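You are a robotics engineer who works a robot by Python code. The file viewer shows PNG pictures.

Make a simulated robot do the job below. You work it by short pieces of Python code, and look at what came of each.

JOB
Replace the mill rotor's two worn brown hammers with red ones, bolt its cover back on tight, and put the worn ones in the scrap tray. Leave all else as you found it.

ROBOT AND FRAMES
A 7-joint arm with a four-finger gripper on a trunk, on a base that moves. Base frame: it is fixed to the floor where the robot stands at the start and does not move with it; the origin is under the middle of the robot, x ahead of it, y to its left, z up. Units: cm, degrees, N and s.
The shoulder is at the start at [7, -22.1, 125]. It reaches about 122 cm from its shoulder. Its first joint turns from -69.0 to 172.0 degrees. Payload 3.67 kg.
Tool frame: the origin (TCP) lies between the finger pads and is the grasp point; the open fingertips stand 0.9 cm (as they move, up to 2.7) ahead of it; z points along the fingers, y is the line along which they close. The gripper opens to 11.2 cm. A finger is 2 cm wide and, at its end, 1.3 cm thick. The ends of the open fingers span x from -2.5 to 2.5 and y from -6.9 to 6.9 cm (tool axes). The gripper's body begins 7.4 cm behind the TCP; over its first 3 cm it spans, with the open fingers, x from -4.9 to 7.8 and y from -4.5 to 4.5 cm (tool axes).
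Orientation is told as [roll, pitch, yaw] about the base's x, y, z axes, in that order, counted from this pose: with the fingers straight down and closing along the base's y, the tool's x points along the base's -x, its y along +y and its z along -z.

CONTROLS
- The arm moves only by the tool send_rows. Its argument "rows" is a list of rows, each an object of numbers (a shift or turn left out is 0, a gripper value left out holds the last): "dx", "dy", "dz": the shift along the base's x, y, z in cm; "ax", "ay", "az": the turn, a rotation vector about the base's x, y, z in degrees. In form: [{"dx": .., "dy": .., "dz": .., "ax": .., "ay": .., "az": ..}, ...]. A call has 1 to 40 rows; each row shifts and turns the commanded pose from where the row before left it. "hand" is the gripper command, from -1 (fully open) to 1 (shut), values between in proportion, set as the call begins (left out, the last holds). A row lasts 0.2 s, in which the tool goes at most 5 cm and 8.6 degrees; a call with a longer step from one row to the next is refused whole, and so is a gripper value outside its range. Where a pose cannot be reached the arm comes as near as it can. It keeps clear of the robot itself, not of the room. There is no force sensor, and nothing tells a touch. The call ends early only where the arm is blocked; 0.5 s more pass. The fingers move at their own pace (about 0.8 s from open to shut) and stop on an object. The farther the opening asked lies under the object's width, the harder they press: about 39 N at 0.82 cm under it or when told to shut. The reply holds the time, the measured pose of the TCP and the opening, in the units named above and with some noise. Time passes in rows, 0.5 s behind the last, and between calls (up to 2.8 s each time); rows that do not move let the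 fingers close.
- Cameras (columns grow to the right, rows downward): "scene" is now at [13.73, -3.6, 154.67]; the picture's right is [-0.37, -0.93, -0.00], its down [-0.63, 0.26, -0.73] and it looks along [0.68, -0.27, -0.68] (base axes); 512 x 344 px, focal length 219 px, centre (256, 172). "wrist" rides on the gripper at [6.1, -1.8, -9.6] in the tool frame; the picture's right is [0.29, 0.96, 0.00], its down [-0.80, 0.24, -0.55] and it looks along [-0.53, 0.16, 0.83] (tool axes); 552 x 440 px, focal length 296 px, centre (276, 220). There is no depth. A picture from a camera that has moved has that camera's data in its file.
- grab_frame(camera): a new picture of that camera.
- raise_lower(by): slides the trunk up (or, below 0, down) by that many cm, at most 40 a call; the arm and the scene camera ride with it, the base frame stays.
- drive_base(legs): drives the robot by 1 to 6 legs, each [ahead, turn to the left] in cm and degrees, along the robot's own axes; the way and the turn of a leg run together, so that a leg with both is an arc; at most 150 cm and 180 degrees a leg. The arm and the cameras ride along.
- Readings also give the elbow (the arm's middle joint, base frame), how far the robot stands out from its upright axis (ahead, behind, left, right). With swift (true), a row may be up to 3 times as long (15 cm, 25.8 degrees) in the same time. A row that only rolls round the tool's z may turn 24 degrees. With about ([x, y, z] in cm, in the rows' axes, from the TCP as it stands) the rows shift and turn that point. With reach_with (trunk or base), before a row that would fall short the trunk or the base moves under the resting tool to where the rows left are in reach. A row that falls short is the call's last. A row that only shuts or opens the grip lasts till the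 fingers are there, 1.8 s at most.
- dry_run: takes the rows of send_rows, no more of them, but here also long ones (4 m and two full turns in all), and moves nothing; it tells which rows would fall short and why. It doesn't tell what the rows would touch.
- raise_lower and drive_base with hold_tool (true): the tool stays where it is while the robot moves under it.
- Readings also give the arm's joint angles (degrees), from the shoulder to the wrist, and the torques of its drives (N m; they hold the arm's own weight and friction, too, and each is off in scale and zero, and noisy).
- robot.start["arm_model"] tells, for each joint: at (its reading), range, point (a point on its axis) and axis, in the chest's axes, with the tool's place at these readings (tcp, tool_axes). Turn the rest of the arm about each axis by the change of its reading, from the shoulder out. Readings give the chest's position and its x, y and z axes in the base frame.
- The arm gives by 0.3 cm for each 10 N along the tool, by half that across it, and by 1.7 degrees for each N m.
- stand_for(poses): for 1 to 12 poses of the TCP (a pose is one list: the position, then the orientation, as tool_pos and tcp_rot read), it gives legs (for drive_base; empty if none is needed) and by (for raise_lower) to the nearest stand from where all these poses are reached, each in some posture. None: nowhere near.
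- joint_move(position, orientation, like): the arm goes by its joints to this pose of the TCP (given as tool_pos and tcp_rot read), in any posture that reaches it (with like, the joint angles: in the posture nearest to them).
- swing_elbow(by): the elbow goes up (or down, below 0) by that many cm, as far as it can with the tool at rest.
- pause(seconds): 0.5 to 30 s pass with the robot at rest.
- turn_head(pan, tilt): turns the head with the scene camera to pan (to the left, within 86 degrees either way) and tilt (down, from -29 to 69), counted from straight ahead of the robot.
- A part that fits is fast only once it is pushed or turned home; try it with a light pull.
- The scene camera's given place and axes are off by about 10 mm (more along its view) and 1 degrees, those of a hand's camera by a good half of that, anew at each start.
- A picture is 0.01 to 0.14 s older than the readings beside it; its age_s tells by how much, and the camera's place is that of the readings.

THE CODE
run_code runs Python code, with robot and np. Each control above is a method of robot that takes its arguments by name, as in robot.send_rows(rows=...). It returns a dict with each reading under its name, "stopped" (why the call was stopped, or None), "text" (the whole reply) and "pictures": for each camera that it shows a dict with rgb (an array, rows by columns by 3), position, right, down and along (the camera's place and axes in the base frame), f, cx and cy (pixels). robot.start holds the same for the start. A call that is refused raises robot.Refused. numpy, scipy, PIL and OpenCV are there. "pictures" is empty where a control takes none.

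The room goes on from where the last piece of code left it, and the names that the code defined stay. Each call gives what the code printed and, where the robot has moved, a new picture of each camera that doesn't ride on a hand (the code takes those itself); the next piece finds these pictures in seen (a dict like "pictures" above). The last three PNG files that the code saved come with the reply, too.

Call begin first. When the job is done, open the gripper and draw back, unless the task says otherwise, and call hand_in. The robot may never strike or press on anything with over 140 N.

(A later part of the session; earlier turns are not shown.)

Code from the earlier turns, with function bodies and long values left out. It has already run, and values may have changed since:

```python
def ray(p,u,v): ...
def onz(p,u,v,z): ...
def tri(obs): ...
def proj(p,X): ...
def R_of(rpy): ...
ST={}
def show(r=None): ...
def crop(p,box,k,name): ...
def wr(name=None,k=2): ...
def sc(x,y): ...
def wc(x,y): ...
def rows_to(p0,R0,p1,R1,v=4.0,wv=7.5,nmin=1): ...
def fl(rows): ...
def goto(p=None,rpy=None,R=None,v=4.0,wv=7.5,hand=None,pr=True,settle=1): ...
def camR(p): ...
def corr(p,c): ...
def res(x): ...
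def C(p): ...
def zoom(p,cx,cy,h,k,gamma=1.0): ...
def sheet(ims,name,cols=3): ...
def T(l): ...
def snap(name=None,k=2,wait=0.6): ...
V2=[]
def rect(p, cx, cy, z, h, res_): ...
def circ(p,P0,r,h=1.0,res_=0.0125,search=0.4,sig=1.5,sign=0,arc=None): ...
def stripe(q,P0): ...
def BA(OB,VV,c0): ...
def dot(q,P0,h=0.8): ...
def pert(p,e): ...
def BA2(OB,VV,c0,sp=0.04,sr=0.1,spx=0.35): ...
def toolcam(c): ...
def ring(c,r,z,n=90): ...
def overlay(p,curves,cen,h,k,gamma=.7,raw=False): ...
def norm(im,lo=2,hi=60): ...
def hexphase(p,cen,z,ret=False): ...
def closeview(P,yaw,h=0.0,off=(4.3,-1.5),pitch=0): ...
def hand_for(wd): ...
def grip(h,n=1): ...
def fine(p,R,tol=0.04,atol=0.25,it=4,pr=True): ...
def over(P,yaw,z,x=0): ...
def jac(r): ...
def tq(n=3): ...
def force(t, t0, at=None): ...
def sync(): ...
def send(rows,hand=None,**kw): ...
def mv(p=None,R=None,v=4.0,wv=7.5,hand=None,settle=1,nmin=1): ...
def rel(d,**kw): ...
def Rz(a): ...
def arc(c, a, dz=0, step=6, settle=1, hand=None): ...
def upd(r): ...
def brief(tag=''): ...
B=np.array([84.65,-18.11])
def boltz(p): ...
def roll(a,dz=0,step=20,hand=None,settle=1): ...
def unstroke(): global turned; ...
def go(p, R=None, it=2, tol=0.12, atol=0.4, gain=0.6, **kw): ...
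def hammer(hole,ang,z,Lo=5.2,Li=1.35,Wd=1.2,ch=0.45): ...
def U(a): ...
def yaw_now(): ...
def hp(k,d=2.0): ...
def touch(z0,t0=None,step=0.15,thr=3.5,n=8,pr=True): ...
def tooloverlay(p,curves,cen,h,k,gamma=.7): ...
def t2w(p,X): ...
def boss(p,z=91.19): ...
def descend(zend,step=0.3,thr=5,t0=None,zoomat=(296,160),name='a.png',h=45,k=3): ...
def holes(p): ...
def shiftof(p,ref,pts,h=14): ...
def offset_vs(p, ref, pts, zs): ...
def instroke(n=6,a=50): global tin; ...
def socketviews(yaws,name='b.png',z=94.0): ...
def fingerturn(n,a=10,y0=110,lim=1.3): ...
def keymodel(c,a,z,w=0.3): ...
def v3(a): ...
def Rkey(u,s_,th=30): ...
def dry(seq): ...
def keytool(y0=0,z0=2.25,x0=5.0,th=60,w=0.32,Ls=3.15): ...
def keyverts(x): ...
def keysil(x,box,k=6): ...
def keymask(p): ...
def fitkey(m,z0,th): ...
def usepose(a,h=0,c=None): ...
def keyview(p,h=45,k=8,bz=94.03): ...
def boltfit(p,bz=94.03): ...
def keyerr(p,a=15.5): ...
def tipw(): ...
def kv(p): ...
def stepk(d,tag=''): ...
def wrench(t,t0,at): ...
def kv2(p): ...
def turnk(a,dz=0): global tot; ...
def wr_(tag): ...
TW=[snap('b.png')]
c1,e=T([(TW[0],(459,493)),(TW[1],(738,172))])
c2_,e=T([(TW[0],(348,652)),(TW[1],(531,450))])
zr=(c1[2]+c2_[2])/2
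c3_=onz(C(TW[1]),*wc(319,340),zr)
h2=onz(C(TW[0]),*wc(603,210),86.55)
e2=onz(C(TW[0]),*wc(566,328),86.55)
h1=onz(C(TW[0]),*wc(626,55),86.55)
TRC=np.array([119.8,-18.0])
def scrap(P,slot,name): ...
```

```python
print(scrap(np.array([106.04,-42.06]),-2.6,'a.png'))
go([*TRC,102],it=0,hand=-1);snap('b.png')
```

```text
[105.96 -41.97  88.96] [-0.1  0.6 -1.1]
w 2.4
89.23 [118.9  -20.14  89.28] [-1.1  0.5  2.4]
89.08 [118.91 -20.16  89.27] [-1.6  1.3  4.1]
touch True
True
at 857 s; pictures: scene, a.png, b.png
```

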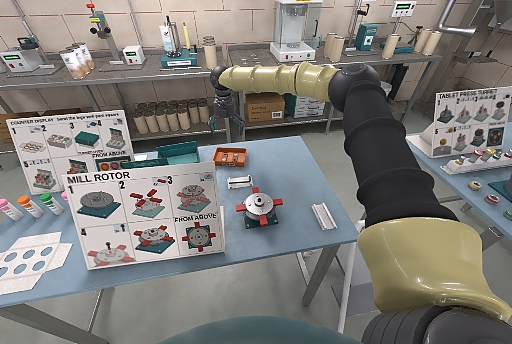

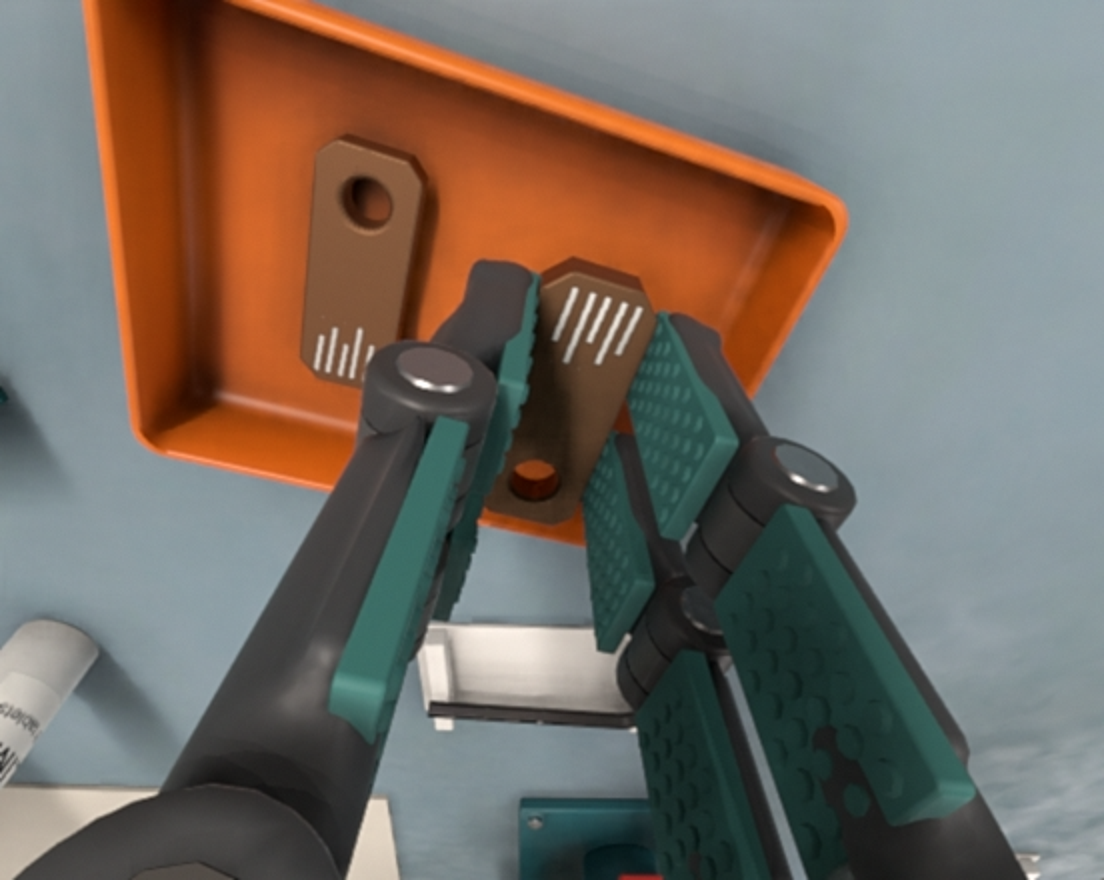

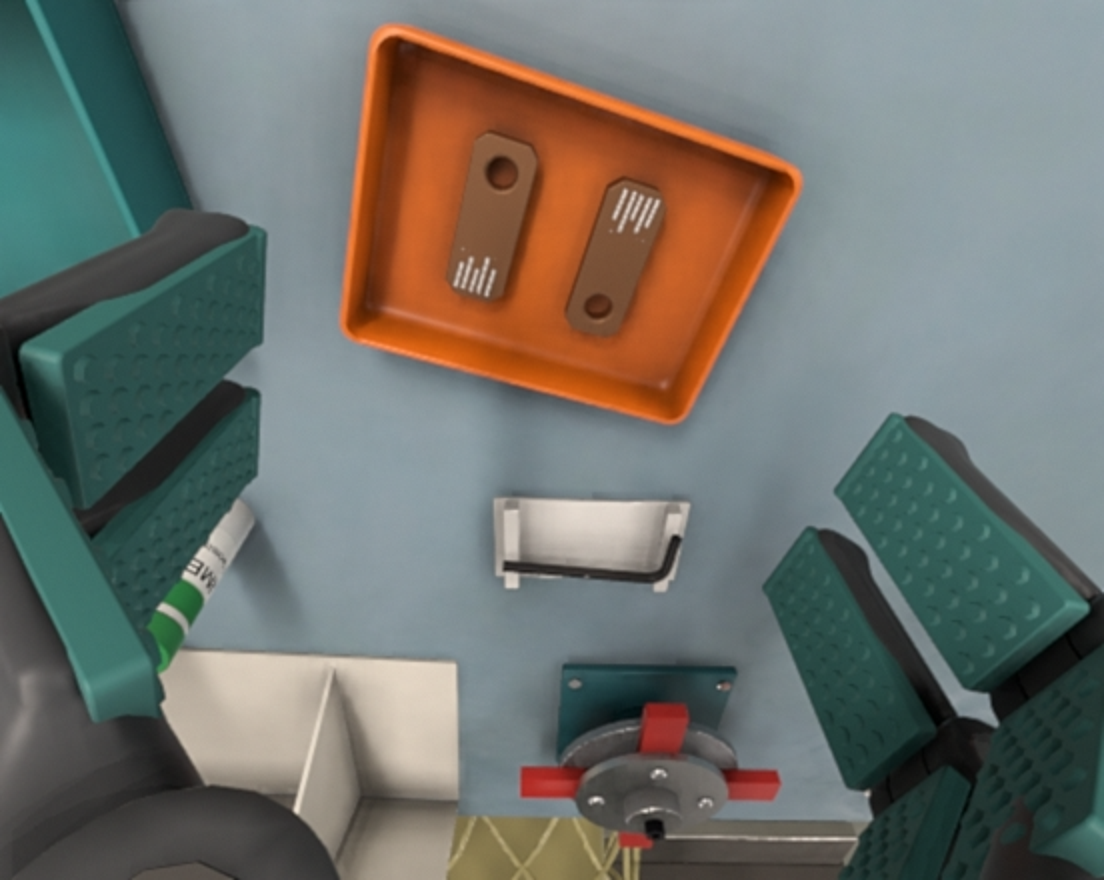

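```python
go([105,-24,106],R_of([0,0,100]),it=0)
go([84.4,-20,103],R_of([0,0,75]),it=0);F1=snap('b.png')
go([85,-20,101],R_of([25,0,70]),it=0);F2=snap()
cur=[ring(B,0.65,94.03),ring(B,0.65,93.23),ring(B,1.8,93.2),ring(B,1.8,91.75),ring(B,5.1,91.75)]
sheet([overlay(x,cur,[*B,92.5],55,6) for x in (F2,V2[4])],'a.png',cols=2)
go([84,-24,108],R_of([0,0,70]),it=0)
go([74,-36,116],R_of([0,0,60]),it=0);brief()
sp=robot.grab_frame(camera='scene')['pictures']['scene'];crop(sp,(0,100,380,310),3.5,'c.png')
```

```text
pos [ 74.49 -36.07 116.05] rot [0.3, 0.2, 59.9] w 11.2 cmd [ 74. -36. 116.] tq [17.62, -25.47, 14.35, -4.59, 0.23, 0.11, -0.27] q7 -14.5
at 868 s; pictures: scene, b.png, a.png, c.png
```

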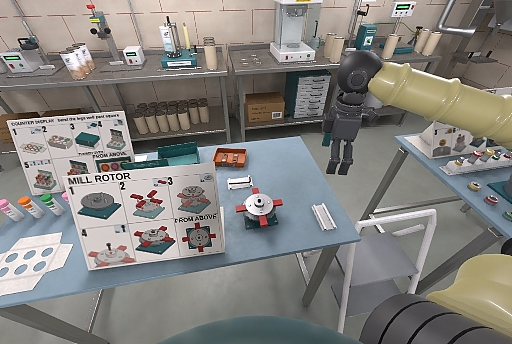

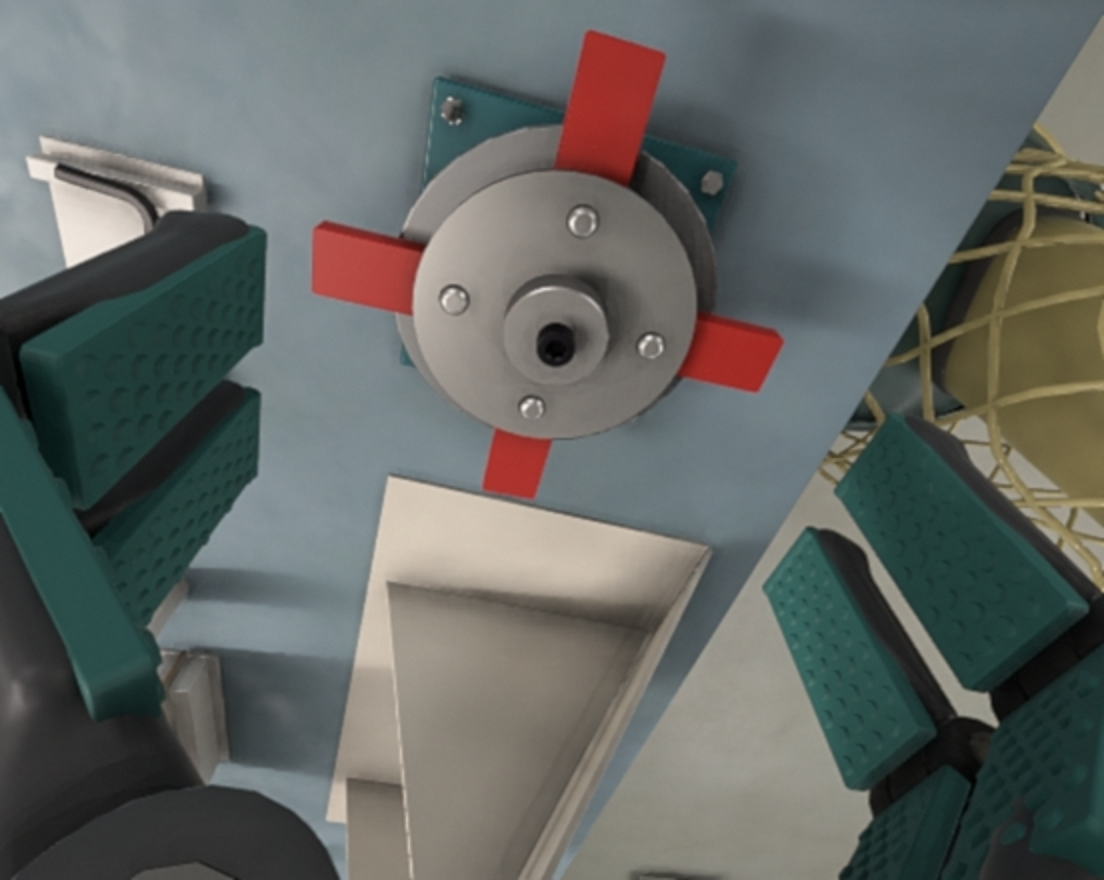

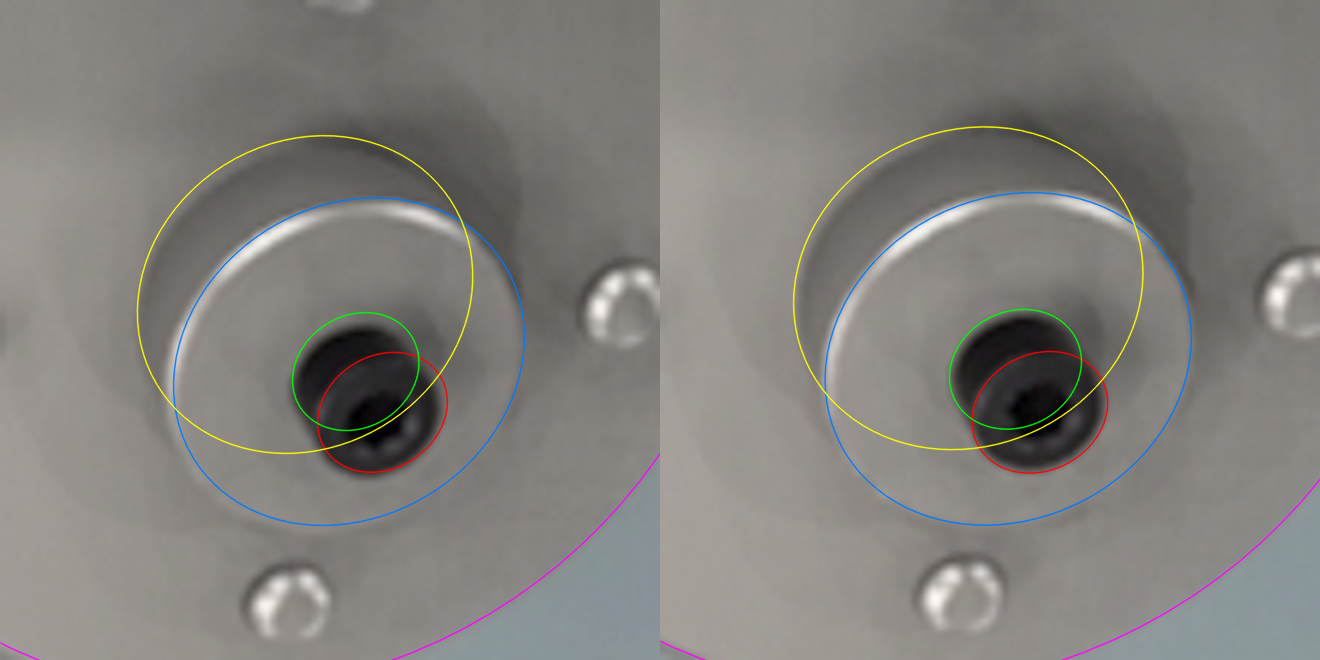

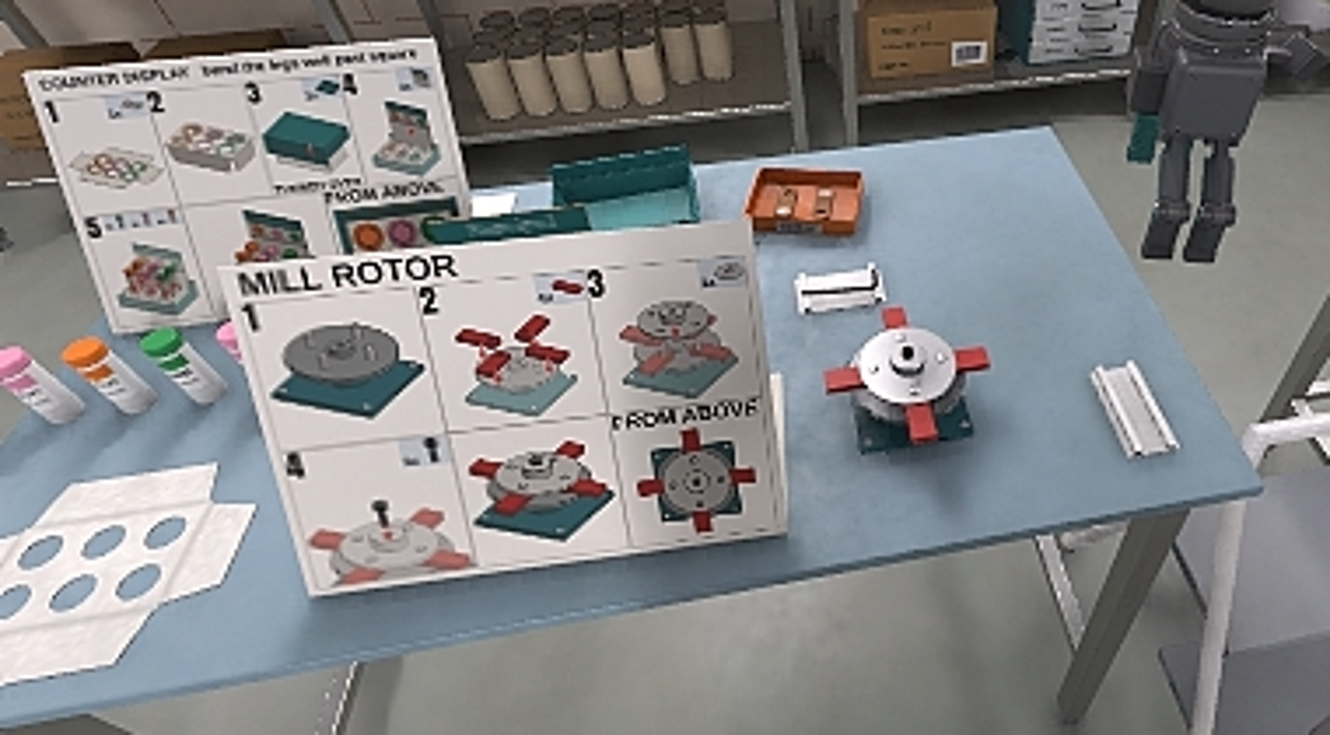

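Request:
hand_in()

```text
Handed in.
```

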